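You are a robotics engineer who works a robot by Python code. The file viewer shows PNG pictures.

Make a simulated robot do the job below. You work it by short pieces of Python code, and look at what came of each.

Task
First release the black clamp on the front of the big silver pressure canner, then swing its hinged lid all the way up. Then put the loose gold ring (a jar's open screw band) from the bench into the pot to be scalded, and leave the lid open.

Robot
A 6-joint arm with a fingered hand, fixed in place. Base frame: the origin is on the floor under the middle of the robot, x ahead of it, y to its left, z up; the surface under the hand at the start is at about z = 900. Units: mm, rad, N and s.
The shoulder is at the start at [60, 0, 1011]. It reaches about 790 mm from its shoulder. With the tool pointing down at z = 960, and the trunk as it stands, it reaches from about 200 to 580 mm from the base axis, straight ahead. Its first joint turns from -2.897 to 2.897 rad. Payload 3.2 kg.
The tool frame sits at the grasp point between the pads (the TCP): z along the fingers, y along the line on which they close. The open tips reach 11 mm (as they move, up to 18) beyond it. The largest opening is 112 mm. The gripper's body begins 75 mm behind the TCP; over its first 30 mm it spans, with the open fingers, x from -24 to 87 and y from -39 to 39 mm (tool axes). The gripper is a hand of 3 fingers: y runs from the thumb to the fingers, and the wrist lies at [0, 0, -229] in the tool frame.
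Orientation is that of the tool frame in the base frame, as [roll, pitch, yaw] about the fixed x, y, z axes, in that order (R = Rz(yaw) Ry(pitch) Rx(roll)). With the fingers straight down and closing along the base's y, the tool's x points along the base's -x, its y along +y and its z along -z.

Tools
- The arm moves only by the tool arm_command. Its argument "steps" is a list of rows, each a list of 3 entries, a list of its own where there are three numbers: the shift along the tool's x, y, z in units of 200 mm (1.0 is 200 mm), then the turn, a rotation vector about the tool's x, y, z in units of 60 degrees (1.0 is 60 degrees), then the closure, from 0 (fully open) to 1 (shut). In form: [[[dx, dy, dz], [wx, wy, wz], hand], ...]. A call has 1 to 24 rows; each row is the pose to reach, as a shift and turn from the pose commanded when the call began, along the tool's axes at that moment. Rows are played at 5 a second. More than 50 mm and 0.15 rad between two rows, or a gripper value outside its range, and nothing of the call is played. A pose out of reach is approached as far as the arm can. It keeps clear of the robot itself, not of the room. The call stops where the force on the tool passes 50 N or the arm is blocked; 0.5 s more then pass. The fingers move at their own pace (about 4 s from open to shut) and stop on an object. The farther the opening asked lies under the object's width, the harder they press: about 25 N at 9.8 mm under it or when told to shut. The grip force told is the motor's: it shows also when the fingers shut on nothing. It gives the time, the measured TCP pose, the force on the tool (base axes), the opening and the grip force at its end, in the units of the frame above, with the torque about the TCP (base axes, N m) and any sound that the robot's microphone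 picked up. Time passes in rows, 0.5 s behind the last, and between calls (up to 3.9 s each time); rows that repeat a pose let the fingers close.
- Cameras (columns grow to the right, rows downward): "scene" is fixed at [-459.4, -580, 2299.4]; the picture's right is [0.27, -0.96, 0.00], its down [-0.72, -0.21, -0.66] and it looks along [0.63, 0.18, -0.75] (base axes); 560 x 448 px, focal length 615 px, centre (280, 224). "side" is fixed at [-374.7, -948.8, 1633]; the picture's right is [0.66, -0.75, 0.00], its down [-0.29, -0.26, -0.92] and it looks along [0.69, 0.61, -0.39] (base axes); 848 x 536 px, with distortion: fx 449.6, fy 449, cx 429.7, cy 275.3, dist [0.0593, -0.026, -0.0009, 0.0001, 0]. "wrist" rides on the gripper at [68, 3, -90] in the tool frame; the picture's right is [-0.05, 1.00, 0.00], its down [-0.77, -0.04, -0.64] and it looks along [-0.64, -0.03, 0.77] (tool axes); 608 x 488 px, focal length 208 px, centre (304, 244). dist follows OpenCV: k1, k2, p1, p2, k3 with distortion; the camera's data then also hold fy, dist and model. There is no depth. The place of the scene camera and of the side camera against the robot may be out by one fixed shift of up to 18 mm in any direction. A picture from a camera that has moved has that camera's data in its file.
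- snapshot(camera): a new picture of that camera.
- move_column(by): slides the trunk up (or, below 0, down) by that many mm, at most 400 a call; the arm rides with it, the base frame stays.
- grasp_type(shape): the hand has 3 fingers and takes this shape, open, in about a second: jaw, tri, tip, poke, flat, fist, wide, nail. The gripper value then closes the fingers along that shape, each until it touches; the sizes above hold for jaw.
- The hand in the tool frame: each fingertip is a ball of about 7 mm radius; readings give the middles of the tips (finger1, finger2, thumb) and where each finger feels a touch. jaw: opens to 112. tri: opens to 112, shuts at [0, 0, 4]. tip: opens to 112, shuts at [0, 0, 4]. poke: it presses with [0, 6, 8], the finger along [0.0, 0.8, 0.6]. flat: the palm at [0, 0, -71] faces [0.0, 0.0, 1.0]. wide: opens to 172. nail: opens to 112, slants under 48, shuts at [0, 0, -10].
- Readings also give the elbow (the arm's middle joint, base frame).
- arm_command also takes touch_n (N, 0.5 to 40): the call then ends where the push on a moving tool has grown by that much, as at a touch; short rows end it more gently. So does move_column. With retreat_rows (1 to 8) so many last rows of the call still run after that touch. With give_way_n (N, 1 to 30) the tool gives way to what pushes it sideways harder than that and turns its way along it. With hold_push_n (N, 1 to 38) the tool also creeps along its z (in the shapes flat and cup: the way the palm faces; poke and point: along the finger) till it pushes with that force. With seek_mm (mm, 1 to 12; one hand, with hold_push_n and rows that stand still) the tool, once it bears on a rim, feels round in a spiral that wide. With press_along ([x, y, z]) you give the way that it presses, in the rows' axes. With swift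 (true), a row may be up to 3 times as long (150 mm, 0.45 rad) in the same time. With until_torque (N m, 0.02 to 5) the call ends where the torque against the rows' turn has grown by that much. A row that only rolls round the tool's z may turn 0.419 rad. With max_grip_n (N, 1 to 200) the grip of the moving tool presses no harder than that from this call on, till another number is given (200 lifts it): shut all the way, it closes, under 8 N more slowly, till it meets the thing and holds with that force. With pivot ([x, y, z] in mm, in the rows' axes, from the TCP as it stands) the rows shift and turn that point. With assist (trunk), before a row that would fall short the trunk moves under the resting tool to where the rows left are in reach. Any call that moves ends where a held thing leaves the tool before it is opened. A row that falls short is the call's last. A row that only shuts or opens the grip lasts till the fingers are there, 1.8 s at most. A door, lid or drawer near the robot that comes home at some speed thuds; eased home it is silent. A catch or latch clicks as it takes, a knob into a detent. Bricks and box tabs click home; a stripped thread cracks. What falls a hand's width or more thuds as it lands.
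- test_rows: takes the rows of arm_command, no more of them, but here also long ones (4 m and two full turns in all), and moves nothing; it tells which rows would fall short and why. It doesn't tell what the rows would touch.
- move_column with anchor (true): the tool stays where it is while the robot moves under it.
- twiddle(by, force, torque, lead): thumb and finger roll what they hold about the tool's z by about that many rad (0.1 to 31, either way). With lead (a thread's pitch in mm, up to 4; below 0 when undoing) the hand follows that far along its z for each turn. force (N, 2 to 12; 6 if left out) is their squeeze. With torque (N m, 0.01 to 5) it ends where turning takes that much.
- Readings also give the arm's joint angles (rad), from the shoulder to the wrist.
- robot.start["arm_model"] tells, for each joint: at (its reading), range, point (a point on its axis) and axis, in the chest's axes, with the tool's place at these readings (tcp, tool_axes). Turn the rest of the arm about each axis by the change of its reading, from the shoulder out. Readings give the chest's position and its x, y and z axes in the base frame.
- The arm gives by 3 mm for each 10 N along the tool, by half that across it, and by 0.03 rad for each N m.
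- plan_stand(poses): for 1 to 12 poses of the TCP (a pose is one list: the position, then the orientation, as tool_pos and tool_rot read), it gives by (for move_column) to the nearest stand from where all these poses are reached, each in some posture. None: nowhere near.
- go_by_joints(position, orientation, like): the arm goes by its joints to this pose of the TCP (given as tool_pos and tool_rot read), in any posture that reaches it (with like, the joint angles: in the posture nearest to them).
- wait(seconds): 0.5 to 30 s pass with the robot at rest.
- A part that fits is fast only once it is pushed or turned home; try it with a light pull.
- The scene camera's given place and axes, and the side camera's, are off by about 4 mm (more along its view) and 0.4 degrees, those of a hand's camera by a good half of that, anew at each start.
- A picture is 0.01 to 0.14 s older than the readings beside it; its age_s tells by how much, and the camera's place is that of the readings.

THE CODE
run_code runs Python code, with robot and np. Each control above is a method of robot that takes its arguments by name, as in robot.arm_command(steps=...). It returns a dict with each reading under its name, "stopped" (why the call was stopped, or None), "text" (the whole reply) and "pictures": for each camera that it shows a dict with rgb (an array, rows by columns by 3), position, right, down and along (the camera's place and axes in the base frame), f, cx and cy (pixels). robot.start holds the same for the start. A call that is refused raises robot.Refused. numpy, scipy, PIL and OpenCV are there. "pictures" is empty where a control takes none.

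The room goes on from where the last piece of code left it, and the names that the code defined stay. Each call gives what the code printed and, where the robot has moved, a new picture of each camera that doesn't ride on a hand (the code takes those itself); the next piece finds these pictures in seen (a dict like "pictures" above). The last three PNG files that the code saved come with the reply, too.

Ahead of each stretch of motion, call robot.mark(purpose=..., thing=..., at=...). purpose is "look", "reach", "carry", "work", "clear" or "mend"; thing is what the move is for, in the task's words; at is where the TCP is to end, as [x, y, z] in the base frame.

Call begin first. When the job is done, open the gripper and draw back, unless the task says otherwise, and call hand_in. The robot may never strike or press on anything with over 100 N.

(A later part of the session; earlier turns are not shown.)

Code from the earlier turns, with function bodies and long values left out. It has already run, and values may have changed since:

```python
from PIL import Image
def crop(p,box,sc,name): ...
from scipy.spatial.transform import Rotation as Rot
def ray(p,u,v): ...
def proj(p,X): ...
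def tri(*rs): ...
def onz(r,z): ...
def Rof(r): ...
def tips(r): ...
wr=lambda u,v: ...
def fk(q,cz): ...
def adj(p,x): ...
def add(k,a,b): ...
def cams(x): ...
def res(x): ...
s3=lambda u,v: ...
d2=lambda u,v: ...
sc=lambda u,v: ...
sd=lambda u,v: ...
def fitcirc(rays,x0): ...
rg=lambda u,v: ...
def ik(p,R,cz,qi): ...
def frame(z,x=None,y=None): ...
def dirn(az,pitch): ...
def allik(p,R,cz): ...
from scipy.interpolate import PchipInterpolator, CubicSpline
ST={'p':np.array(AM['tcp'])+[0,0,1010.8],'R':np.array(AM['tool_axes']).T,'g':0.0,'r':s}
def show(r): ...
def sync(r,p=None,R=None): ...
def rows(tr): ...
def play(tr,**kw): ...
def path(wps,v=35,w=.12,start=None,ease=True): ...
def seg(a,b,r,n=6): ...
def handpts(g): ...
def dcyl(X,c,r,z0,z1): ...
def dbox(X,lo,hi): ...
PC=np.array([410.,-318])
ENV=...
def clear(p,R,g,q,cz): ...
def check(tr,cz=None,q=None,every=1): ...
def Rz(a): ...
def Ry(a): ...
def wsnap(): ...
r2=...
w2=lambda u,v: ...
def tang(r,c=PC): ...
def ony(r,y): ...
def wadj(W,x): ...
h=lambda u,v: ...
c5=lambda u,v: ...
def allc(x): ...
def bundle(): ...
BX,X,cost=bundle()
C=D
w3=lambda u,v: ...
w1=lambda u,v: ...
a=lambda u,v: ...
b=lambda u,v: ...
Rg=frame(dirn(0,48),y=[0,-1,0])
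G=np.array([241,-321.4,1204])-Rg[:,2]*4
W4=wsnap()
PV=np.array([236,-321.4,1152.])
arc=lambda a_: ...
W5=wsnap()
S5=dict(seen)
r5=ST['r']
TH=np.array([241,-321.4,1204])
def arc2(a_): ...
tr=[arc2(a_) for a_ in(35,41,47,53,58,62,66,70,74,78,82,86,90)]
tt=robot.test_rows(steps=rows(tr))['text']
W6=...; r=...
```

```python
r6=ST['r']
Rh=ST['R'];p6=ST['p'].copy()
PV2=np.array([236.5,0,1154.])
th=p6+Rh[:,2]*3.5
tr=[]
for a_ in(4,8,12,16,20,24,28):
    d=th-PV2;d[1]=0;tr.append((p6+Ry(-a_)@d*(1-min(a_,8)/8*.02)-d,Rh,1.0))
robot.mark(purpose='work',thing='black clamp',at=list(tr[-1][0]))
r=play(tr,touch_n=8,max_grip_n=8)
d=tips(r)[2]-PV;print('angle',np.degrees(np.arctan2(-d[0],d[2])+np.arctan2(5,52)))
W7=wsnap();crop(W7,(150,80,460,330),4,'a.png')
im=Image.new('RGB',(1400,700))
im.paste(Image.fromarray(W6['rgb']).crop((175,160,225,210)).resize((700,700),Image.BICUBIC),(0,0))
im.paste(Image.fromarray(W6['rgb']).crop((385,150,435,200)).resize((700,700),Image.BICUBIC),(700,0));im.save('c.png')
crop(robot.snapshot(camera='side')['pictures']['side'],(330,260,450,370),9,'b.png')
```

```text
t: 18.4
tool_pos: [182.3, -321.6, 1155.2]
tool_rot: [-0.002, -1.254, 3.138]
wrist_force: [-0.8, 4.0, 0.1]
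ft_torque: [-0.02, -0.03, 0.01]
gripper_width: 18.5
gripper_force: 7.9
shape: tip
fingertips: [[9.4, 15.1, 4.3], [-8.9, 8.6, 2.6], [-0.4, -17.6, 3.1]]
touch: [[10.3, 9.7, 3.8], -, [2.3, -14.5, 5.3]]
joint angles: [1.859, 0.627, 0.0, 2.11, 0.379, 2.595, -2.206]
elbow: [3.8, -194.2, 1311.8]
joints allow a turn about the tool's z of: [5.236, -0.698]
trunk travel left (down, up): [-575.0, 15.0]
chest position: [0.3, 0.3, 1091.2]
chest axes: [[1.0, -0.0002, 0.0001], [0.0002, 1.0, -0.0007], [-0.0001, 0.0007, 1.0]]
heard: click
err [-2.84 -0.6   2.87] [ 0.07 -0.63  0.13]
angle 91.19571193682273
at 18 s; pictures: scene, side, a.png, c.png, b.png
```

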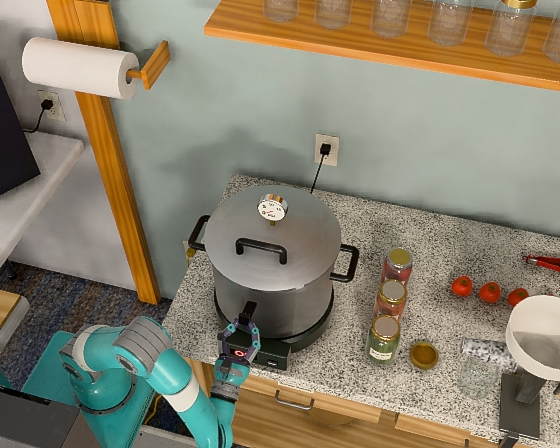

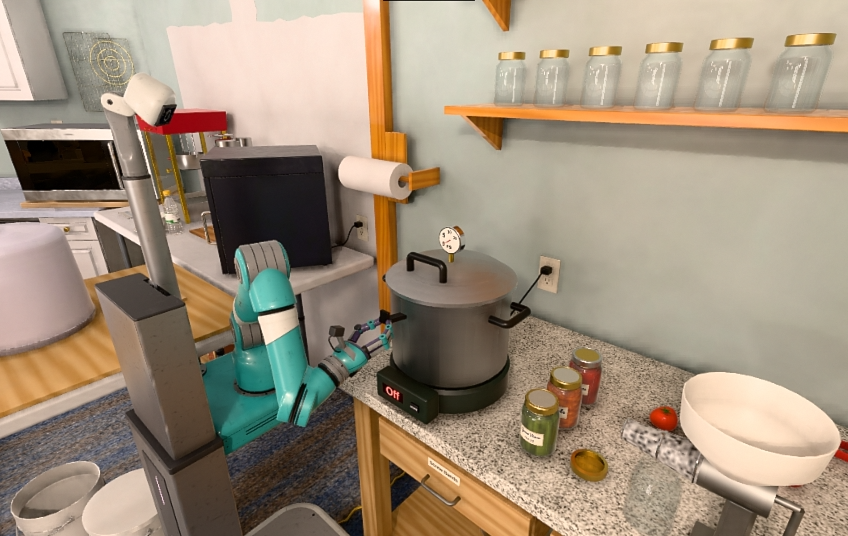

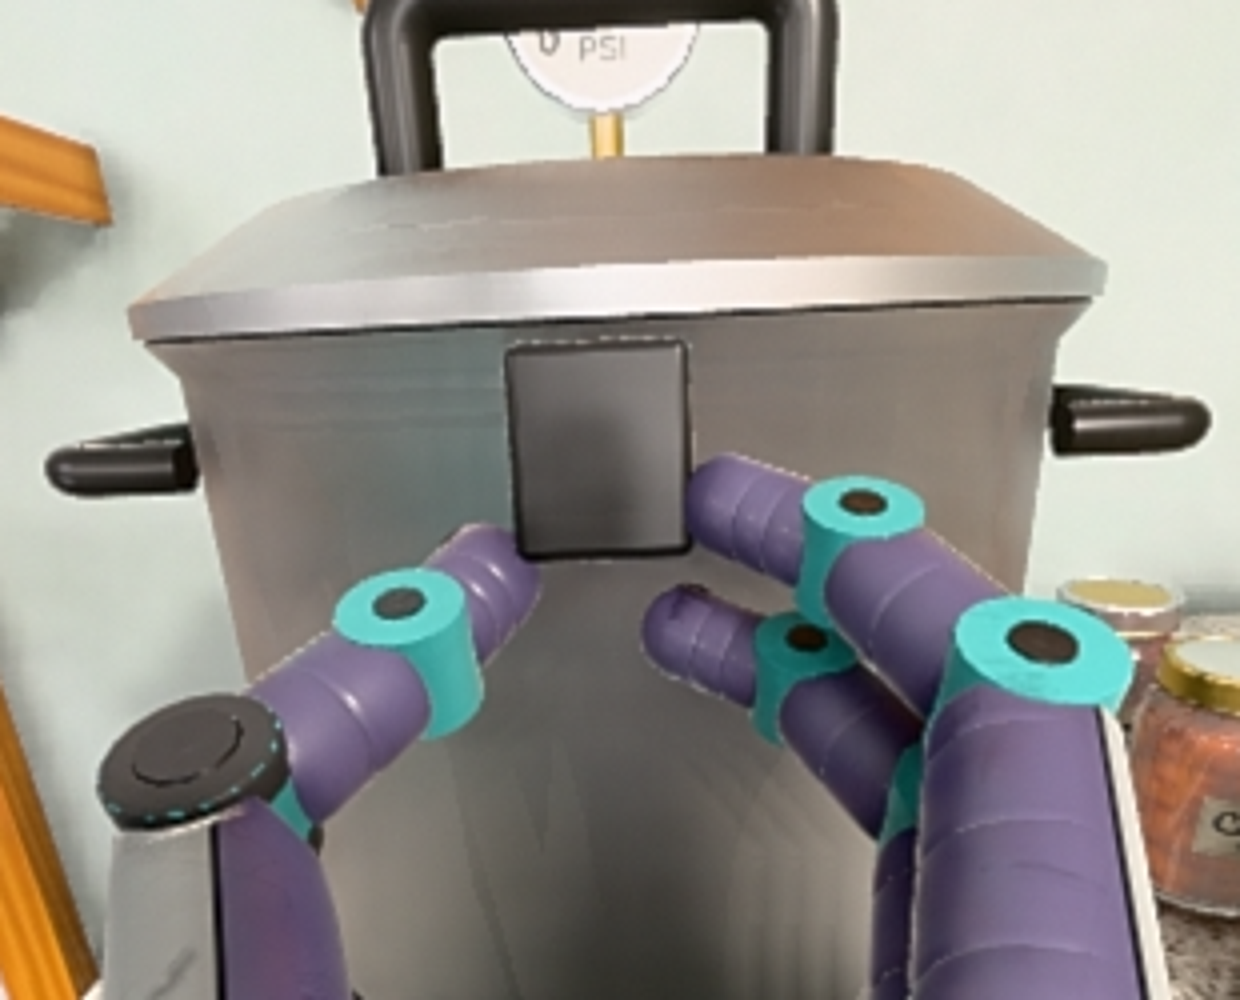

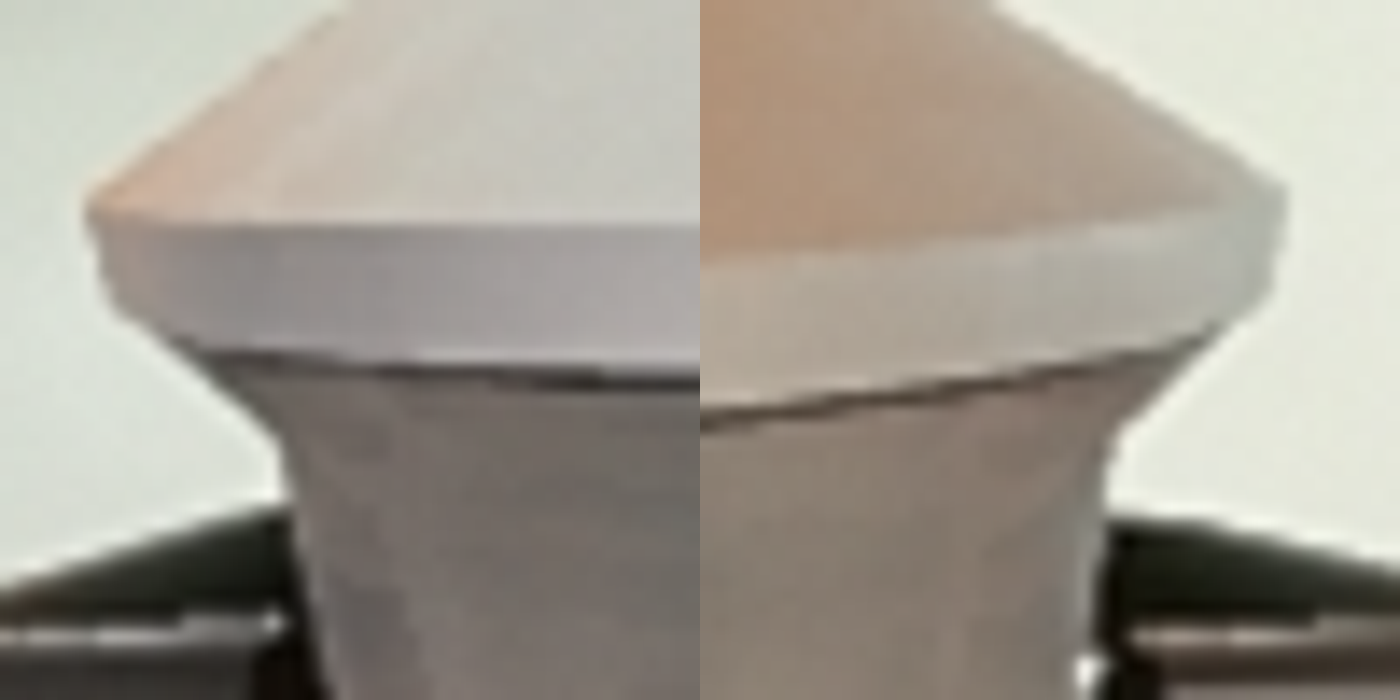

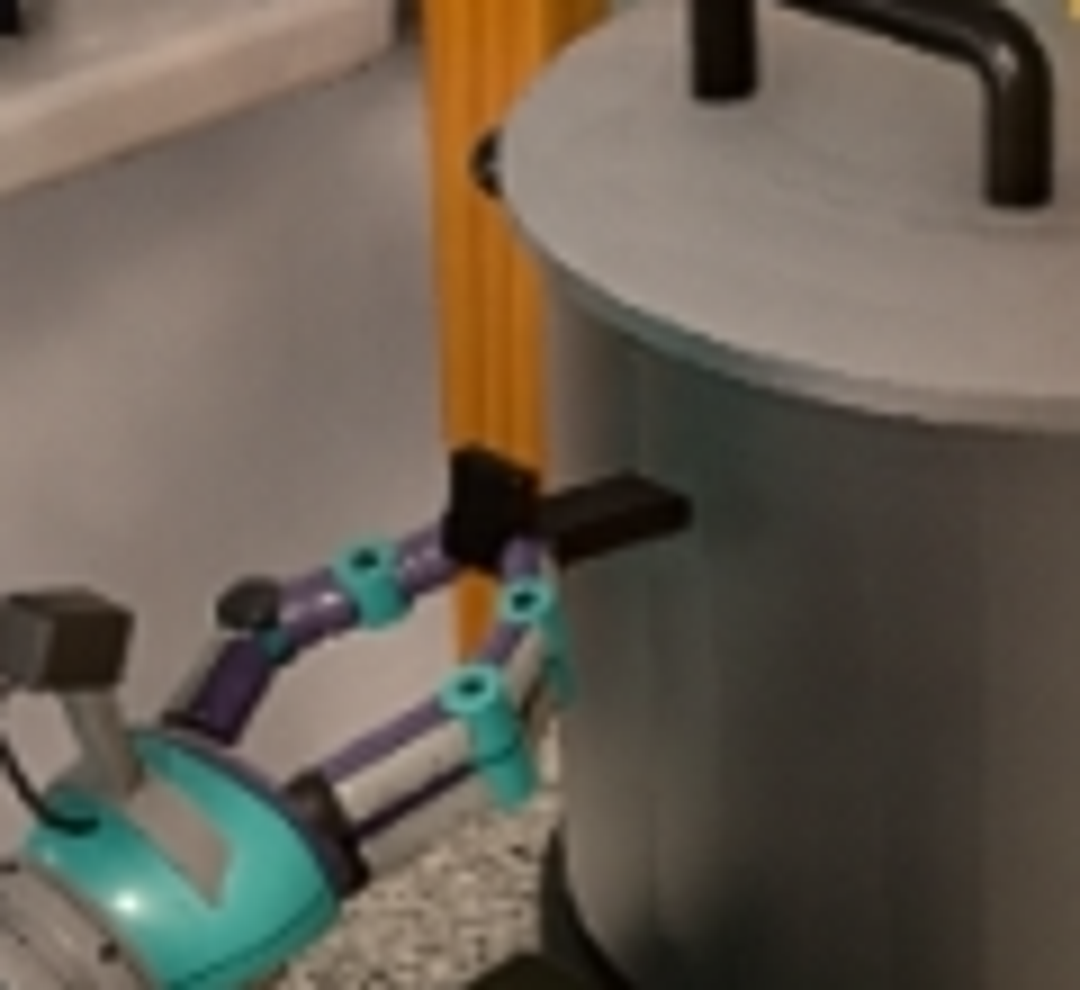

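```python
r7=ST['r'];S7=dict(seen)
A7=wadj(W7,BX[15:21])
w7=lambda u,v:ray(A7,150+u/4-.5,80+v/4-.5)
for ang in(70,75,80,85,90):
    Q=[PV+Ry(-ang)@(np.array(x)-PV) for x in([258.5,-321.4,1213],[232,-321.4,1213])]
    print(ang,(proj(A7,Q)+.5-[150,80])*4)
for n,uv in[('lid',(129,305)),('lid',(133,340)),('flange',(146,346)),('wall',(181,380)),('wall',(235,620)),('lid',(1107,260)),('lid',(1104,293)),('flange',(1091,300)),('wall',(1059,338)),('wall',(1028,560)),('dome',(270,208)),('dome',(960,172))]: print(n,*tang(w7(*uv)))
im=Image.new('RGB',(1600,900))
im.paste(Image.fromarray(S5['side']['rgb']).crop((295,255,410,340)).resize((920,680),Image.BICUBIC),(0,0))
im.paste(Image.fromarray(S7['scene']['rgb']).crop((195,300,280,412)).resize((680,896),Image.BICUBIC),(920,0));im.save('a.png')
def tool2(r,Q): return np.array(r['tool_pos'])+np.array(Q)@Rof(r).T
Xp=tri(ray(C['side'],305+(1262-720)/12-.5,230+265/12-.5),ray(C['scene'],135+490/12-.5,230+370/12-.5));print(Xp,Rof(r2).T@(Xp[0]-r2['tool_pos']))
Xp=tri(ray(C['side'],305+(1215-720)/12-.5,230+300/12-.5),ray(C['scene'],135+470/12-.5,230+410/12-.5));print(Xp,Rof(r2).T@(Xp[0]-r2['tool_pos']))
for uv in[(105,755),(110,712),(0,770)]:
    for y in(-321,-335): print(Rof(r5).T@(ony(ray(C['side'],350+uv[0]/10-.5,250+uv[1]/10-.5),y)-r5['tool_pos']))
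```

```text
70 [[594.68 277.84]
 [602.87 495.73]]
75 [[595.65 317.1 ]
 [604.68 539.51]]
80 [[596.89 360.07]
 [606.58 582.35]]
85 [[598.38 405.9 ]
 [608.53 623.41]]
90 [[600.09 453.61]
 [610.48 661.97]]
lid 158.2 [ 333.67 -182.39 1200.61]
lid 159.3 [ 332.61 -181.71 1191.23]
flange 156.4 [ 335.44 -183.56 1189.47]
wall 149.1 [ 342.1  -188.25 1179.39]
wall 149.0 [ 342.2  -188.32 1101.69]
lid 158.6 [ 336.69 -461.62 1200.34]
lid 159.1 [ 336.18 -461.96 1191.74]
flange 156.1 [ 339.01 -460.01 1190.07]
wall 149.1 [ 345.3  -455.35 1179.91]
wall 149.2 [ 345.22 -455.41 1111.05]
dome 114.0 [ 369.99 -214.29 1228.3 ]
dome 115.8 [ 371.32 -430.15 1228.83]
(array([ 230.76, -161.02, 1268.4 ]), [1.7, 1.7]) [-46.53   0.96 -90.54]
(array([ 222.99, -158.38, 1263.51]), [0.1, 0.1]) [-42.18  -7.14 -87.93]
[-45.97  -0.07 -80.29]
[-39.77  13.84 -93.87]
[-36.74  -0.15 -81.12]
[-30.74  13.77 -94.68]
[ -46.56   -0.14 -107.56]
[ -40.34   13.77 -120.54]
at 18 s; pictures: a.png
```

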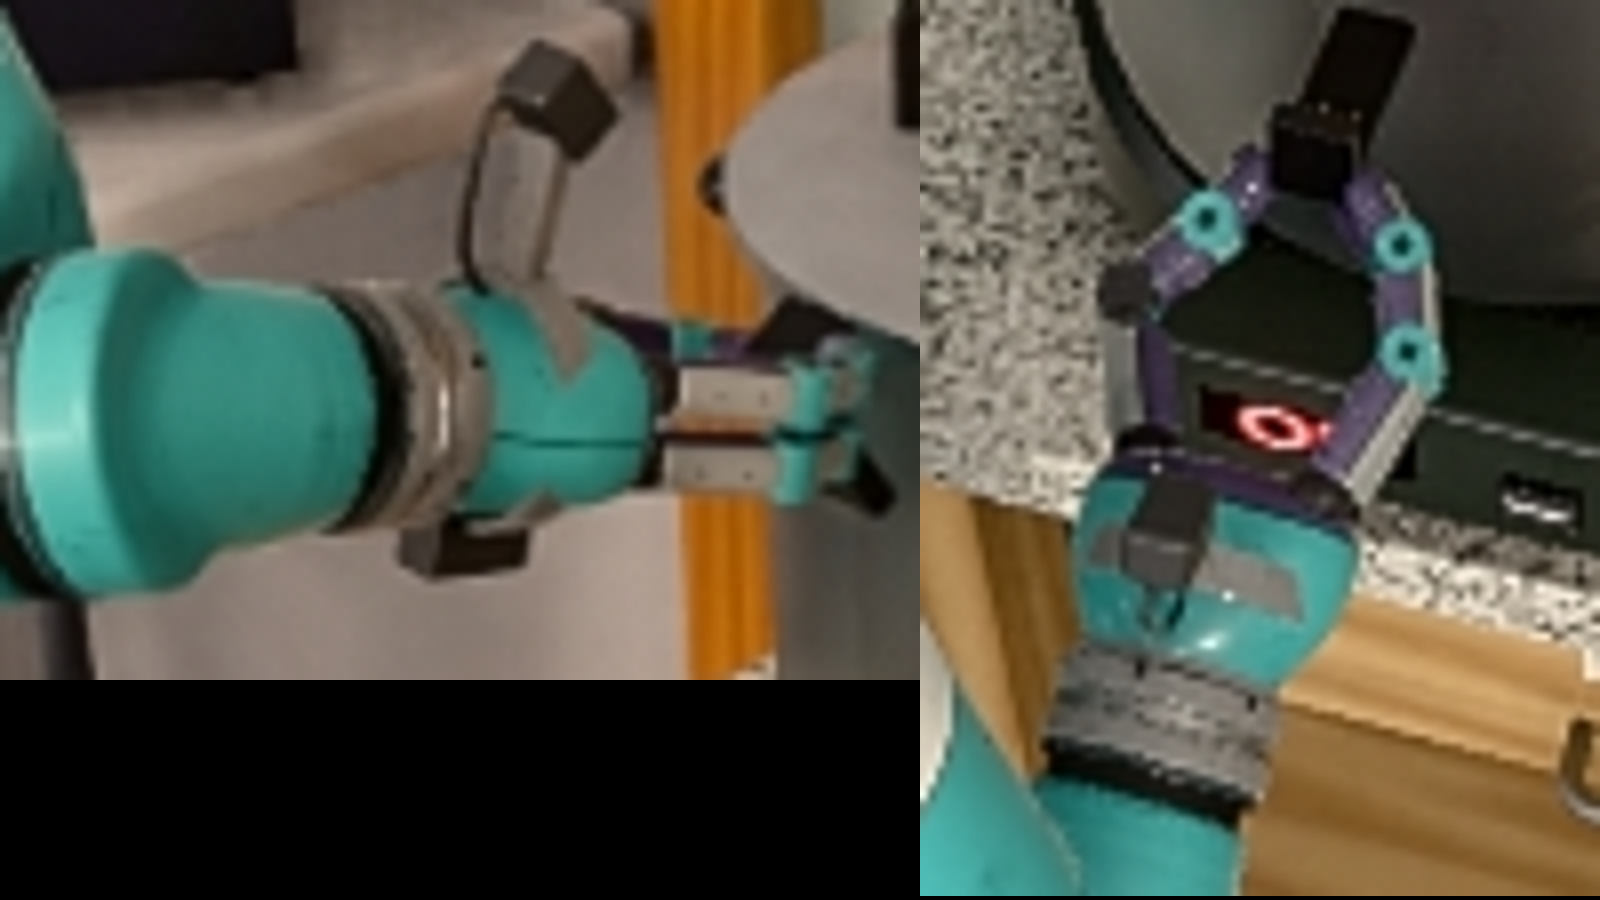

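```python
HG=np.array([570,-321,1191.5])
def lidp(phi,rad,z): return np.array([410+rad*np.cos(np.radians(phi)),-321+rad*np.sin(np.radians(phi)),z])
for sy in(-1,1):
    R=frame(dirn(-72,-10),y=[0,0,sy]);tipl=np.array([0,-63*sy,4.8]);p=lidp(108,163,1185)-R@tipl
    print('sy',sy,p,p-229*R[:,2])
    for q in allik(p,R,1091):
        print(' start',q)
        for th in range(0,121,15):
            k=min(th/90,1)
            Rl=frame(dirn(-72-25*k,-10-22*k),y=[0,0,sy]);tl=np.array([0,-(63-45*min(th/45,1))*sy,4.5])
            pl=lidp(108,163-20*min(th/15,1),1184.5)-Rl@tl
            q,e=ik(HG+Ry(th)@(pl-HG),Ry(th)@Rl,1091,q);print('   ',th,q,round(e))
```

```text
sy -1 [ 354.79 -151.08 1246.21] [ 285.1    63.41 1206.44]
 start [-0.27  0.02  0.    2.43 -2.41  2.07 -1.4 ]
    0 [-0.27  0.02  0.    2.43 -2.41  2.07 -1.39] 0
    15 [-0.18  0.01  0.    2.26 -2.41  1.94 -1.75] 0
    30 [-0.16  0.03  0.    2.11 -2.4   1.88 -2.12] 0
    45 [-0.13  0.06  0.    1.97 -2.39  1.78 -2.44] 0
    60 [-0.1   0.13  0.    1.76 -2.34  1.64 -2.76] 0
    75 [-0.07  0.21  0.    1.59 -2.28  1.44 -3.  ] 7
    90 [ 0.01  0.27  0.    1.55 -2.32  1.16 -3.  ] 37
    105 [ 0.07  0.35  0.    1.47 -2.33  0.94 -3.  ] 75
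    120 [ 0.13  0.44  0.    1.4  -2.37  0.75 -3.  ] 110
sy 1 [ 354.79 -151.08 1246.21] [ 285.1    63.41 1206.44]
 start [-0.27  0.02  0.    2.43 -2.41  2.07  1.75]
    0 [-0.27  0.03  0.    2.43 -2.41  2.07  1.75] 0
    15 [-0.18  0.01  0.    2.26 -2.41  1.94  1.39] 0
    30 [-0.16  0.03  0.    2.11 -2.4   1.88  1.03] 0
    45 [-0.13  0.06  0.    1.97 -2.39  1.78  0.71] 0
    60 [-0.1   0.13  0.    1.76 -2.34  1.64  0.38] 0
    75 [-0.08  0.23  0.    1.55 -2.25  1.46  0.07] 0
    90 [-0.05  0.35  0.    1.31 -2.09  1.27 -0.27] 0
    105 [-0.05  0.59  0.    0.81 -1.78  1.25 -0.85] 0
    120 [-0.03  0.9   0.    0.24 -1.56  1.32 -1.43] 20
 start [-0.27  0.02  0.    2.43  2.13 -2.07  0.  ]
    0 [-0.27  0.03  0.    2.43  2.13 -2.07  0.  ] 0
    15 [-0.18  0.01  0.    2.26  2.   -1.94 -0.49] 0
    30 [-0.16  0.03  0.    2.11  1.95 -1.88 -0.91] 0
    45 [-0.13  0.06  0.    1.97  1.86 -1.78 -1.32] 0
    60 [-0.1   0.13  0.    1.76  1.78 -1.64 -1.78] 0
    75 [-0.08  0.23  0.    1.55  1.74 -1.46 -2.23] 0
    90 [-0.05  0.35  0.    1.31  1.76 -1.27 -2.71] 0
    105 [-0.05  0.51  0.    1.07  1.84 -1.22 -3.  ] 24
    120 [-0.03  0.6   0.    1.08  1.72 -1.16 -3.  ] 70
at 18 s; pictures: none, as the robot has not moved
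```

```python
ENV['clamp']=lambda X:dbox(X,[173,-334,1146],[242,-308,1193])
ENV['jar']=lambda X:dcyl(X,np.array([345,-620.5]),41,890,1025)
ENV['jar2']=lambda X:dcyl(X,np.array([455,-620.5]),41,890,1025)
ENV['counter']=lambda X:dbox(X,[216,-2000,700],[870,-50,897])
PHI=102
Rk=frame(dirn(-78,-8),y=[0,0,1]);TL=np.array([0.3,-62.5,4.7])
pk=lidp(PHI,181,1182)-Rk@TL
qk=[q for q in allik(pk,Rk,1091) if q[5]>0][0];print(pk,qk)
def jpath(Q,g0,g1,cz,dq=.2,v=42,w=.135):
    Q=np.array(Q);t=np.r_[0,np.cumsum(np.abs(np.diff(Q,axis=0)).max(1))]
    f=PchipInterpolator(t,Q);u=np.linspace(0,t[-1],300);qs=f(u);F=[fk(q,cz) for q in qs]
    c=np.r_[0,np.cumsum([max(np.abs(qs[i+1]-qs[i]).max()/dq,np.linalg.norm(F[i+1][0]-F[i][0])/v,Rot.from_matrix(F[i][1].T@F[i+1][1]).magnitude()/w) for i in range(299)])]
    n=int(np.ceil(c[-1]+.5));st=np.ones(n);st[-1]=.5
    uu=np.interp(np.cumsum(st)/st.sum()*c[-1],c,u)
    return [(*fk(f(x),cz)[:2],g0+(g1-g0)*min(1,(i+1)/n*1.25)) for i,x in enumerate(uu)]
pc=ST['p']-ST['R'][:,2]*32
tc=[(ST['p'],ST['R'],.66),(ST['p']-ST['R'][:,2]*12,ST['R'],.62),(pc,ST['R'],.58)]
qc=ik(pc,ST['R'],1091,ST['r']['joint angles'])[0]
qm1=np.array([1.55,0.05,0,2.1,0.15,1.6,-1.35]);qm2=np.array([0.65,-0.4,0,2.2,-0.5,0.85,-0.3]);qm3=np.array([0.0,-0.2,0,2.35,-1.7,1.35,1.0])
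tt=jpath([qc,qm1,qm2,qm3,qk],.58,0,1091,dq=.21)
q=check(tc+tt);print(len(tt))
print(robot.test_rows(steps=rows(tt[:24]))['text'])
```

```text
[ 369.3  -130.96 1243.24] [-0.33  0.14  0.    2.25 -2.35  2.19  1.61]
0 [ 185. -321. 1152.] [ 1.85  0.62  2.12  0.4   2.56 -2.19] dq0.03 e0 {'clamp': 5}
1 [ 174. -321. 1149.] [ 1.89  0.64  2.11  0.35  2.59 -2.22] dq0.05 e0 {'clamp': 7}
2 [ 155. -321. 1143.] [ 1.94  0.67  2.08  0.26  2.64 -2.26] dq0.09 e0 {'clamp': 14}
3 [ 164. -304. 1142.] [ 1.92  0.61  2.08  0.26  2.54 -2.19] dq0.11 e0 {'clamp': -5}
4 [ 173. -288. 1139.] [ 1.9   0.55  2.08  0.25  2.43 -2.11] dq0.10 e0 {'clamp': -15}
5 [ 180. -273. 1134.] [ 1.88  0.49  2.08  0.25  2.33 -2.03] dq0.10 e0 {'clamp': -7}
6 [ 186. -260. 1127.] [ 1.85  0.43  2.08  0.24  2.23 -1.95] dq0.10 e0 {'clamp': -5}
7 [ 190. -249. 1120.] [ 1.81  0.37  2.08  0.23  2.13 -1.87] dq0.10 e0 {'clamp': 6}
8 [ 192. -240. 1112.] [ 1.78  0.31  2.09  0.22  2.03 -1.78] dq0.10 e0 {'clamp': 13}
9 [ 194. -233. 1104.] [ 1.73  0.25  2.09  0.21  1.93 -1.69] dq0.10 e0 {'clamp': 19}
10 [ 194. -229. 1098.] [ 1.68  0.19  2.09  0.19  1.83 -1.59] dq0.10 e0 {'clamp': 24}
11 [ 195. -227. 1093.] [ 1.62  0.13  2.1   0.18  1.73 -1.49] dq0.10 e0 {'clamp': 24}
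12 [ 195. -228. 1091.] [ 1.56  0.06  2.1   0.15  1.62 -1.37] dq0.11 e0 {'clamp': 23}
13 [ 196. -230. 1091.] [ 1.49 -0.    2.11  0.13  1.51 -1.26] dq0.12 e0 {'clamp': 22}
14 [ 199. -232. 1093.] [ 1.41 -0.06  2.11  0.09  1.41 -1.15] dq0.10 e0 {'clamp': 24}
15 [ 202. -235. 1097.] [ 1.33 -0.12  2.12  0.04  1.32 -1.06] dq0.10 e0 {'pot': 21}
16 [ 208. -238. 1104.] [ 1.24 -0.17  2.13 -0.02  1.23 -0.96] dq0.10 e0 {'pot': 13, 'clamp': 22}
17 [ 217. -241. 1115.] [ 1.14 -0.22  2.14 -0.08  1.14 -0.86] dq0.10 e0 {'pot': 2, 'lid': 18, 'clamp': 24}
18 [ 228. -242. 1127.] [ 1.04 -0.28  2.15 -0.15  1.06 -0.76] dq0.10 e0 {'pot': -10, 'lid': 3}
19 [ 243. -241. 1142.] [ 0.94 -0.32  2.16 -0.24  0.97 -0.65] dq0.11 e0 {'pot': -23, 'lid': -13}
20 [ 261. -235. 1158.] [ 0.81 -0.37  2.18 -0.34  0.9  -0.51] dq0.14 e0 {'pot': -27, 'lid': -15}
21 [ 281. -222. 1169.] [ 0.66 -0.4   2.2  -0.49  0.85 -0.31] dq0.20 e0 {'pot': -14, 'lid': -15}
22 [ 291. -211. 1164.] [ 0.54 -0.39  2.22 -0.65  0.86 -0.11] dq0.20 e0 {'pot': -18, 'lid': -14}
23 [ 294. -204. 1156.] [ 0.43 -0.38  2.25 -0.82  0.91  0.1 ] dq0.20 e0 {'pot': -27, 'lid': -13}
24 [ 294. -202. 1150.] [ 0.33 -0.35  2.28 -1.01  0.98  0.3 ] dq0.20 e0 {'pot': -33, 'lid': -17}
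25 [ 295. -204. 1149.] [ 0.23 -0.31  2.31 -1.21  1.06  0.51] dq0.20 e0 {'pot': -32, 'lid': -15}
26 [ 301. -206. 1155.] [ 0.14 -0.27  2.33 -1.41  1.17  0.71] dq0.20 e0 {'pot': -22, 'lid': -16, 'hL': 23}
27 [ 311. -205. 1166.] [ 0.06 -0.23  2.35 -1.58  1.27  0.88] dq0.17 e0 {'pot': -5, 'lid': -12, 'hL': 17}
28 [ 326. -200. 1181.] [-0.01 -0.19  2.35 -1.73  1.37  1.03] dq0.15 e0 {'pot': 16, 'lid': 4, 'hL': 23}
29 [ 339. -193. 1195.] [-0.08 -0.15  2.34 -1.85  1.48  1.15] dq0.13 e0 {'pot': 9, 'lid': 16}
30 [ 348. -184. 1208.] [-0.14 -0.1   2.33 -1.97  1.61  1.26] dq0.12 e0 {'pot': 4}
31 [ 356. -174. 1219.] [-0.19 -0.04  2.32 -2.06  1.74  1.35] dq0.13 e0 {'pot': 3, 'lid': 17, 'hL': 14}
32 [ 362. -163. 1229.] [-0.23  0.01  2.3  -2.15  1.87  1.44] dq0.13 e0 {'pot': 5, 'lid': 11, 'hL': 5}
33 [ 366. -151. 1236.] [-0.28  0.06  2.28 -2.23  2.    1.51] dq0.13 e0 {'pot': 10, 'lid': 6, 'hL': 8}
34 [ 368. -138. 1241.] [-0.31  0.11  2.26 -2.31  2.13  1.58] dq0.13 e0 {'pot': 17, 'lid': 8, 'hL': 14}
35 [ 369. -131. 1243.] [-0.33  0.14  2.25 -2.35  2.19  1.61] dq0.06 e0 {'pot': 22, 'lid': 11, 'hL': 16}
33
every row is in reach
fingertips at the last pose, as now bent (base frame): [[316.0, -207.0, 1160.0], [298.0, -216.0, 1169.0], [284.0, -204.0, 1147.0]]
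at 18 s; pictures: scene, side
```

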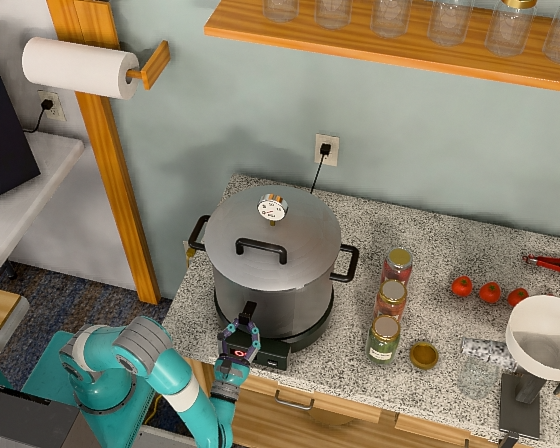

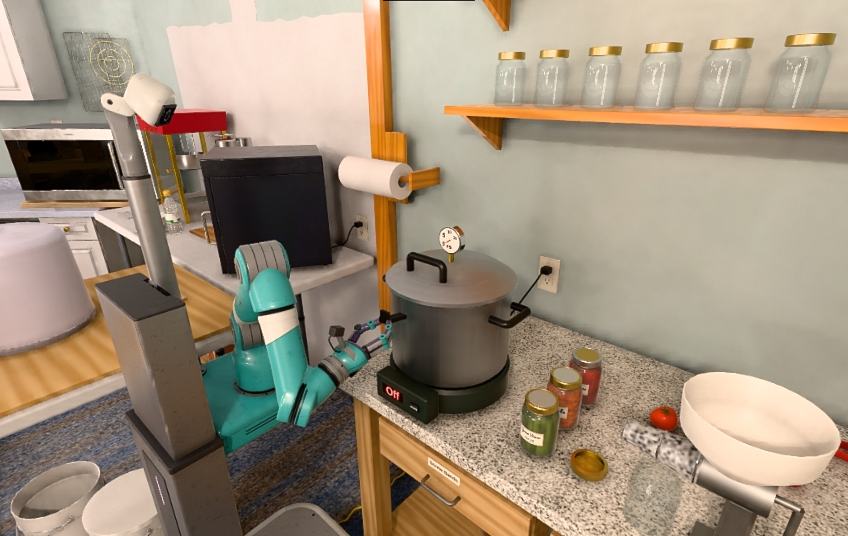

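```python
tc=[(ST['p'],ST['R'],.62),(ST['p']-ST['R'][:,2]*14,ST['R'],.6),(ST['p']-ST['R'][:,2]*36,ST['R'],.58)]
n=len(tt)
fp=PchipInterpolator([-1,4,10,17,24,29,32],np.array([tc[-1][0],[138,-258,1135],[158,-195,1125],[232,-132,1150],[310,-108,1195],[356,-113,1236],pk]))
t3=[(fp(i),R,g) for i,(p,R,g) in enumerate(tt)]
q=check(tc+t3)
print(robot.test_rows(steps=rows(t3[:20]))['text'])
print(robot.test_rows(steps=rows(t3[0::2]))['text'])
```

```text
0 [ 185. -321. 1152.] [ 1.85  0.62  2.12  0.4   2.56 -2.19] dq0.03 e0 {'clamp': 7}
1 [ 172. -321. 1148.] [ 1.89  0.64  2.1   0.34  2.6  -2.22] dq0.06 e0 {'clamp': 8}
2 [ 151. -321. 1141.] [ 1.95  0.68  2.07  0.24  2.65 -2.27] dq0.10 e0 {'clamp': 16}
3 [ 146. -307. 1140.] [ 1.97  0.63  2.03  0.17  2.59 -2.22] dq0.06 e0 {'clamp': 13}
4 [ 143. -294. 1139.] [ 1.98  0.58  2.    0.12  2.54 -2.17] dq0.06 e0 {'clamp': 13}
5 [ 140. -282. 1138.] [ 1.98  0.53  1.97  0.07  2.48 -2.11] dq0.06 e0 {'clamp': 12}
6 [ 138. -270. 1136.] [ 1.97  0.47  1.96  0.03  2.42 -2.05] dq0.06 e0 {'clamp': 11}
7 [ 138. -258. 1135.] [ 1.95  0.4   1.95 -0.    2.35 -1.99] dq0.07 e0 {'clamp': 17}
8 [ 139. -247. 1133.] [ 1.92  0.32  1.96 -0.02  2.27 -1.91] dq0.08 e0 {}
9 [ 141. -236. 1131.] [ 1.89  0.24  1.98 -0.03  2.18 -1.83] dq0.09 e0 {}
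10 [ 144. -225. 1129.] [ 1.84  0.15  2.   -0.04  2.08 -1.74] dq0.10 e0 {}
11 [ 148. -215. 1127.] [ 1.78  0.06  2.04 -0.03  1.98 -1.63] dq0.11 e0 {}
12 [ 153. -205. 1126.] [ 1.72 -0.05  2.08 -0.03  1.86 -1.52] dq0.11 e0 {}
13 [ 158. -195. 1125.] [ 1.64 -0.16  2.13 -0.03  1.75 -1.4 ] dq0.12 e0 {}
14 [ 164. -185. 1126.] [ 1.54 -0.27  2.17 -0.04  1.64 -1.28] dq0.12 e0 {}
15 [ 173. -175. 1128.] [ 1.4  -0.37  2.21 -0.07  1.54 -1.14] dq0.14 e0 {}
16 [ 184. -164. 1131.] [ 1.23 -0.47  2.25 -0.11  1.43 -0.97] dq0.17 e0 {}
17 [ 196. -155. 1136.] [ 1.02 -0.55  2.28 -0.2   1.33 -0.75] dq0.21 e0 {}
18 [ 208. -146. 1140.] [ 0.78 -0.61  2.31 -0.34  1.24 -0.5 ] dq0.25 e0 {}
19 [ 221. -138. 1145.] [ 0.54 -0.65  2.34 -0.52  1.19 -0.24] dq0.26 e0 {}
20 [ 232. -132. 1150.] [ 0.31 -0.68  2.38 -0.71  1.17 -0.01] dq0.23 e0 {}
21 [ 243. -127. 1155.] [ 0.13 -0.68  2.4  -0.88  1.19  0.16] dq0.18 e0 {}
22 [ 254. -122. 1161.] [ 0.02 -0.63  2.37 -0.98  1.27  0.26] dq0.11 e0 {}
23 [ 266. -118. 1167.] [-0.08 -0.55  2.31 -1.08  1.37  0.35] dq0.11 e0 {}
24 [ 277. -114. 1174.] [-0.17 -0.45  2.26 -1.19  1.49  0.43] dq0.12 e0 {}
25 [ 289. -111. 1181.] [-0.26 -0.36  2.22 -1.32  1.62  0.52] dq0.13 e0 {}
26 [ 300. -109. 1188.] [-0.34 -0.28  2.21 -1.46  1.72  0.63] dq0.14 e0 {}
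27 [ 310. -108. 1195.] [-0.39 -0.22  2.22 -1.59  1.8   0.75] dq0.13 e0 {}
28 [ 320. -108. 1203.] [-0.43 -0.17  2.24 -1.71  1.85  0.86] dq0.12 e0 {}
29 [ 331. -109. 1213.] [-0.45 -0.13  2.25 -1.83  1.9   0.98] dq0.12 e0 {}
30 [ 340. -110. 1222.] [-0.45 -0.08  2.25 -1.94  1.95  1.08] dq0.11 e0 {}
31 [ 349. -111. 1231.] [-0.44 -0.02  2.25 -2.04  2.02  1.19] dq0.11 e0 {'hL': 24}
32 [ 356. -113. 1236.] [-0.43  0.03  2.25 -2.14  2.08  1.3 ] dq0.11 e0 {'hL': 15}
33 [ 361. -117. 1239.] [-0.4   0.08  2.25 -2.22  2.14  1.42] dq0.12 e0 {'hL': 12}
34 [ 366. -123. 1242.] [-0.37  0.12  2.25 -2.31  2.18  1.54] dq0.12 e0 {'lid': 22, 'hL': 14}
35 [ 369. -131. 1243.] [-0.33  0.14  2.25 -2.35  2.19  1.61] dq0.07 e0 {'pot': 22, 'lid': 11, 'hL': 16}
would fall short: row 16, 17, 18, 19, 20 (row 16: the arm would meet the robot's body; short by 15.0 mm and 0.122 rad; another posture of the arm reaches the last pose; with assist the robot looks for a place from which the rows are in reach)
fingertips at the last pose, as now bent (base frame): [[269.0, -120.0, 1166.0], [254.0, -134.0, 1171.0], [237.0, -119.0, 1153.0]]
would fall short: row 9, 10, 11, 12, 13, 14, 15, 16, 17 (row 9: the arm would meet the robot's body; short by 30.0 mm and 0.262 rad; another posture of the arm reaches the last pose; with assist the robot looks for a place from which the rows are in reach)
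fingertips at the last pose, as now bent (base frame): [[374.0, -130.0, 1264.0], [355.0, -134.0, 1258.0], [366.0, -136.0, 1231.0]]
at 18 s; pictures: scene, side
```

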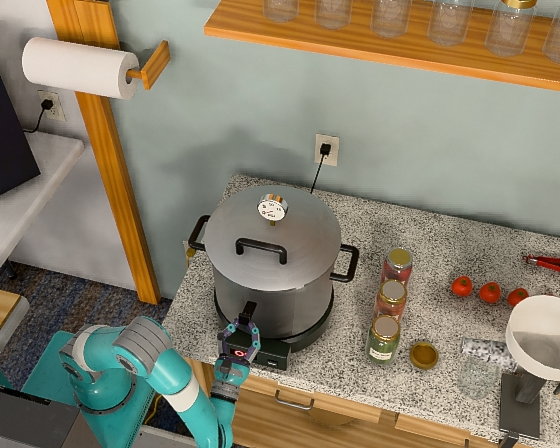

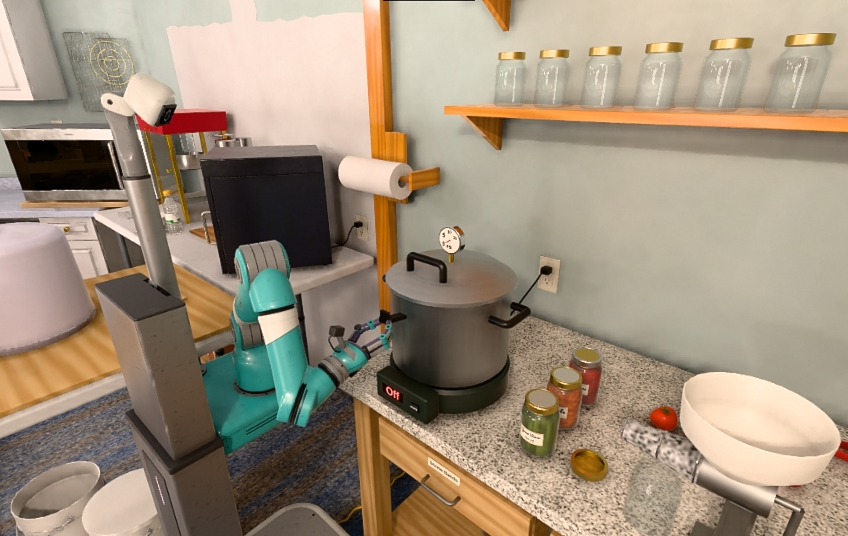

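```python
qc=ik(tc[-1][0],ST['R'],1091,ST['r']['joint angles'])[0]
Q=[qc,[1.98,.5,0,1.97,.04,2.45,-2.05],[1.72,.05,0,2.04,-.05,1.95,-1.5],[.9,-.33,0,2.18,-.3,1.38,-.6],[0.0,-.33,0,2.25,-1.05,1.33,.4],[-.42,-.08,0,2.25,-1.92,1.93,1.15],qk]
t3=jpath(Q,.58,0,1091,dq=.21,w=.142)
q=check(tc+t3);print(len(t3))
print(robot.test_rows(steps=rows((tc+t3)[:24]))['text'])
print(robot.test_rows(steps=rows(t3[::-2][::-1]))['text'])
```

```text
0 [ 185. -321. 1152.] [ 1.85  0.62  2.12  0.4   2.56 -2.19] dq0.03 e0 {'clamp': 7}
1 [ 172. -321. 1148.] [ 1.89  0.64  2.1   0.34  2.6  -2.22] dq0.06 e0 {'clamp': 8}
2 [ 151. -321. 1141.] [ 1.95  0.68  2.07  0.24  2.65 -2.27] dq0.10 e0 {'clamp': 16}
3 [ 147. -306. 1141.] [ 1.97  0.63  2.03  0.17  2.6  -2.21] dq0.07 e0 {'clamp': 12}
4 [ 143. -292. 1139.] [ 1.98  0.58  2.    0.1   2.54 -2.15] dq0.06 e0 {'clamp': 12}
5 [ 139. -279. 1136.] [ 1.98  0.52  1.97  0.05  2.47 -2.08] dq0.07 e0 {'clamp': 12}
6 [ 137. -265. 1134.] [ 1.97  0.45  1.97  0.02  2.39 -1.99] dq0.09 e0 {'clamp': 14}
7 [ 139. -251. 1132.] [ 1.95  0.37  1.98  0.    2.3  -1.89] dq0.09 e0 {'clamp': 21}
8 [ 143. -239. 1130.] [ 1.91  0.28  1.99 -0.01  2.21 -1.8 ] dq0.09 e0 {}
9 [ 148. -227. 1128.] [ 1.85  0.2   2.01 -0.02  2.12 -1.71] dq0.10 e0 {}
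10 [ 153. -217. 1125.] [ 1.78  0.12  2.02 -0.03  2.03 -1.6 ] dq0.10 e0 {}
11 [ 157. -208. 1122.] [ 1.71  0.04  2.04 -0.05  1.94 -1.48] dq0.12 e0 {}
12 [ 160. -201. 1118.] [ 1.62 -0.03  2.06 -0.08  1.84 -1.36] dq0.12 e0 {}
13 [ 164. -196. 1115.] [ 1.52 -0.1   2.08 -0.11  1.74 -1.24] dq0.12 e0 {}
14 [ 171. -192. 1115.] [ 1.4  -0.17  2.11 -0.14  1.63 -1.11] dq0.13 e0 {}
15 [ 183. -188. 1117.] [ 1.26 -0.24  2.13 -0.18  1.53 -0.96] dq0.14 e0 {}
16 [ 200. -179. 1119.] [ 1.07 -0.31  2.16 -0.23  1.43 -0.78] dq0.19 e0 {}
17 [ 217. -162. 1116.] [ 0.88 -0.33  2.18 -0.31  1.38 -0.58] dq0.20 e0 {}
18 [ 228. -146. 1110.] [ 0.69 -0.33  2.2  -0.42  1.36 -0.37] dq0.20 e0 {}
19 [ 238. -136. 1108.] [ 0.49 -0.33  2.22 -0.56  1.35 -0.17] dq0.20 e0 {}
20 [ 250. -132. 1111.] [ 0.31 -0.33  2.24 -0.71  1.34  0.02] dq0.19 e0 {}
21 [ 265. -131. 1120.] [ 0.16 -0.33  2.25 -0.85  1.33  0.19] dq0.17 e0 {}
22 [ 283. -130. 1133.] [ 0.04 -0.33  2.25 -1.    1.33  0.34] dq0.16 e0 {'pot': 21, 'hL': 10}
23 [ 301. -128. 1150.] [-0.07 -0.32  2.25 -1.15  1.35  0.5 ] dq0.15 e0 {'pot': 18, 'lid': 10, 'hL': 2}
24 [ 313. -124. 1164.] [-0.19 -0.29  2.25 -1.32  1.45  0.65] dq0.18 e0 {'pot': 21, 'lid': 10, 'hL': 23}
25 [ 320. -121. 1177.] [-0.28 -0.24  2.25 -1.48  1.57  0.78] dq0.16 e0 {'lid': 19}
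26 [ 325. -118. 1190.] [-0.35 -0.19  2.25 -1.62  1.69  0.89] dq0.14 e0 {}
27 [ 330. -116. 1202.] [-0.39 -0.15  2.25 -1.75  1.8   1.  ] dq0.13 e0 {}
28 [ 336. -116. 1214.] [-0.42 -0.1   2.25 -1.86  1.89  1.1 ] dq0.11 e0 {}
29 [ 342. -117. 1225.] [-0.42 -0.06  2.25 -1.97  1.96  1.2 ] dq0.11 e0 {}
30 [ 350. -119. 1233.] [-0.41 -0.01  2.25 -2.08  2.03  1.31] dq0.11 e0 {'hL': 17}
31 [ 358. -122. 1239.] [-0.39  0.05  2.25 -2.19  2.09  1.43] dq0.12 e0 {'hL': 12}
32 [ 366. -127. 1243.] [-0.36  0.11  2.25 -2.29  2.16  1.55] dq0.12 e0 {'lid': 19, 'hL': 14}
33 [ 369. -131. 1243.] [-0.33  0.14  2.25 -2.35  2.19  1.61] dq0.06 e0 {'pot': 22, 'lid': 11, 'hL': 16}
31
every row is in reach
fingertips at the last pose, as now bent (base frame): [[316.0, -128.0, 1154.0], [300.0, -139.0, 1161.0], [283.0, -124.0, 1143.0]]
every row is in reach
fingertips at the last pose, as now bent (base frame): [[374.0, -130.0, 1264.0], [355.0, -134.0, 1258.0], [366.0, -136.0, 1231.0]]
at 18 s; pictures: scene, side
```

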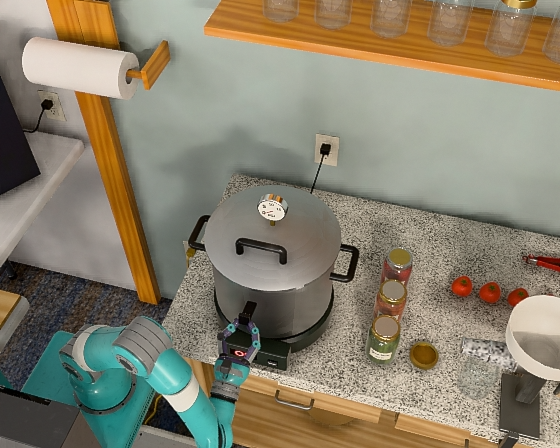

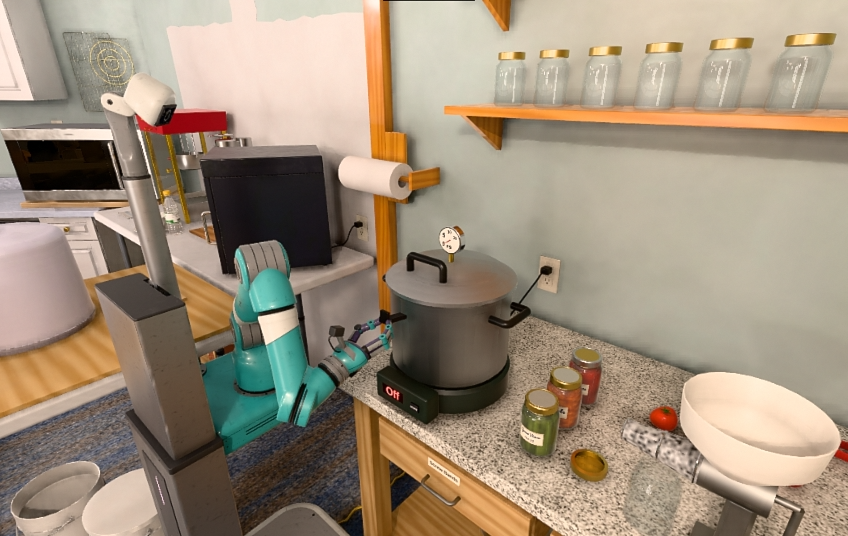

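```python
t4=[]
for i,(p,R,g) in enumerate(t3):
    j=i+3
    off=np.array([-4,16,12])*np.exp(-((j-23.5)/3.5)**2)+np.array([0,0,7])*np.exp(-((j-30.5)/1.8)**2)*(j<33)+np.array([-6,0,0])*np.exp(-((j-5)/2.5)**2)
    t4.append((p+off,R,float(np.interp(j,[18,32],[.58,0]))))
q=check(t4[15:],q=check(t4[:15],every=20))
tx=robot.test_rows(steps=rows(t4[::-2][::-1]))['text'];print(tx)
if tx.startswith('every'):
    robot.mark(purpose='clear',thing='black clamp',at=list(tc[-1][0]))
    r=play(tc,max_grip_n=200)
    robot.mark(purpose='reach',thing='hinged lid',at=list(pk))
    r=play(t4[:19])
    if not r['stopped']: r=play(t4[19:])
    W8=wsnap();crop(W8,(0,0,608,488),2,'a.png');r8=r
```

```text
0 [ 144. -306. 1141.] [ 1.97  0.63  2.03  0.15  2.61 -2.22] dq0.23 e0 {'clamp': 14}
14 [ 217. -162. 1116.] [ 0.88 -0.33  2.18 -0.31  1.38 -0.58] dq0.20 e0 {}
0 [ 228. -145. 1111.] [ 0.68 -0.33  2.2  -0.42  1.37 -0.37] dq0.21 e0 {}
1 [ 237. -133. 1110.] [ 0.48 -0.34  2.22 -0.56  1.36 -0.16] dq0.21 e0 {}
2 [ 249. -126. 1116.] [ 0.28 -0.34  2.23 -0.72  1.37  0.03] dq0.19 e0 {}
3 [ 263. -121. 1127.] [ 0.12 -0.35  2.23 -0.87  1.39  0.19] dq0.17 e0 {}
4 [ 280. -116. 1143.] [-0.03 -0.35  2.23 -1.02  1.42  0.34] dq0.15 e0 {}
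5 [ 297. -112. 1161.] [-0.15 -0.34  2.22 -1.17  1.46  0.48] dq0.15 e0 {'hL': 14}
6 [ 309. -108. 1176.] [-0.27 -0.3   2.21 -1.34  1.56  0.62] dq0.17 e0 {}
7 [ 317. -108. 1187.] [-0.35 -0.25  2.22 -1.5   1.66  0.74] dq0.15 e0 {}
8 [ 323. -109. 1197.] [-0.39 -0.2   2.23 -1.63  1.76  0.86] dq0.14 e0 {}
9 [ 329. -111. 1207.] [-0.42 -0.15  2.23 -1.75  1.84  0.97] dq0.12 e0 {}
10 [ 335. -113. 1217.] [-0.43 -0.1   2.24 -1.87  1.91  1.08] dq0.11 e0 {}
11 [ 342. -116. 1229.] [-0.42 -0.07  2.24 -1.98  1.98  1.18] dq0.11 e0 {}
12 [ 350. -119. 1240.] [-0.41 -0.02  2.23 -2.09  2.04  1.28] dq0.11 e0 {'hL': 24}
13 [ 358. -122. 1246.] [-0.39  0.03  2.24 -2.19  2.1   1.4 ] dq0.12 e0 {'hL': 20}
14 [ 366. -127. 1246.] [-0.36  0.1   2.25 -2.3   2.16  1.53] dq0.14 e0 {'lid': 18, 'hL': 18}
15 [ 369. -131. 1243.] [-0.33  0.14  2.25 -2.35  2.19  1.61] dq0.08 e0 {'pot': 22, 'lid': 11, 'hL': 16}
every row is in reach
fingertips at the last pose, as now bent (base frame): [[374.0, -130.0, 1264.0], [355.0, -134.0, 1258.0], [366.0, -136.0, 1231.0]]
t: 20.7
tool_pos: [149.7, -323.0, 1143.5]
tool_rot: [-0.002, -1.254, 3.138]
wrist_force: [-0.1, 0.0, 0.2]
ft_torque: [-0.03, -0.01, -0.01]
gripper_width: 46.2
gripper_force: 0.0
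shape: tip
fingertips: [[9.7, 29.7, 4.8], [-9.6, 30.2, 3.3], [-0.1, -30.9, 3.7]]
joint angles: [1.953, 0.682, 0.0, 2.058, 0.211, 2.686, -2.293]
elbow: [-19.2, -194.3, 1300.9]
joints allow a turn about the tool's z of: [5.236, -0.698]
trunk travel left (down, up): [-575.0, 15.0]
chest position: [-0.4, -0.2, 1091.1]
chest axes: [[1.0, 0.0, 0.0], [0.0, 1.0, 0.0], [0.0, 0.0, 1.0]]
err [-1.11 -2.26  2.  ] [ 0.07 -0.63  0.13]
t: 25.0
tool_pos: [258.7, -121.9, 1131.2]
tool_rot: [2.835, 0.341, 0.977]
wrist_force: [-0.7, -0.1, 0.6]
ft_torque: [0.0, -0.03, -0.01]
gripper_width: 60.4
gripper_force: 0.1
shape: tip
fingertips: [[10.3, 36.4, 4.9], [-10.1, 37.1, 3.8], [0.4, -38.3, 3.7]]
joint angles: [0.122, -0.372, 0.0, 2.232, -0.871, 1.4, 0.18]
elbow: [-14.3, 6.6, 1379.2]
joints allow a turn about the tool's z of: [2.793, -3.142]
trunk travel left (down, up): [-575.0, 15.0]
chest position: [-0.4, -0.2, 1091.1]
chest axes: [[1.0, 0.0, 0.0], [0.0, 1.0, 0.0], [0.0, 0.0, 1.0]]
err [-4.17 -0.81  4.01] [-0.02 -0.64  0.03]
t: 27.8
tool_pos: [364.7, -131.0, 1248.6]
tool_rot: [1.437, -0.012, 0.215]
wrist_force: [0.4, 0.4, -0.1]
ft_torque: [-0.01, 0.0, -0.03]
gripper_width: 111.9
gripper_force: 0.0
shape: tip
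fingertips: [[9.8, 62.9, 4.5], [-10.3, 63.0, 3.9], [-0.1, -63.2, 4.1]]
joint angles: [-0.339, 0.11, 0.0, 2.262, -2.342, 2.185, 1.606]
elbow: [123.0, 22.2, 1379.4]
joints allow a turn about the tool's z of: [1.396, -4.538]
trunk travel left (down, up): [-575.0, 15.0]
chest position: [-0.6, -0.1, 1091.1]
chest axes: [[1.0, 0.0, 0.0002], [0.0, 1.0, -0.0001], [-0.0002, 0.0001, 1.0]]
err [-4.6  -0.05  5.35] [ 0.47 -0.6   0.32]
at 28 s; pictures: scene, side, a.png
```

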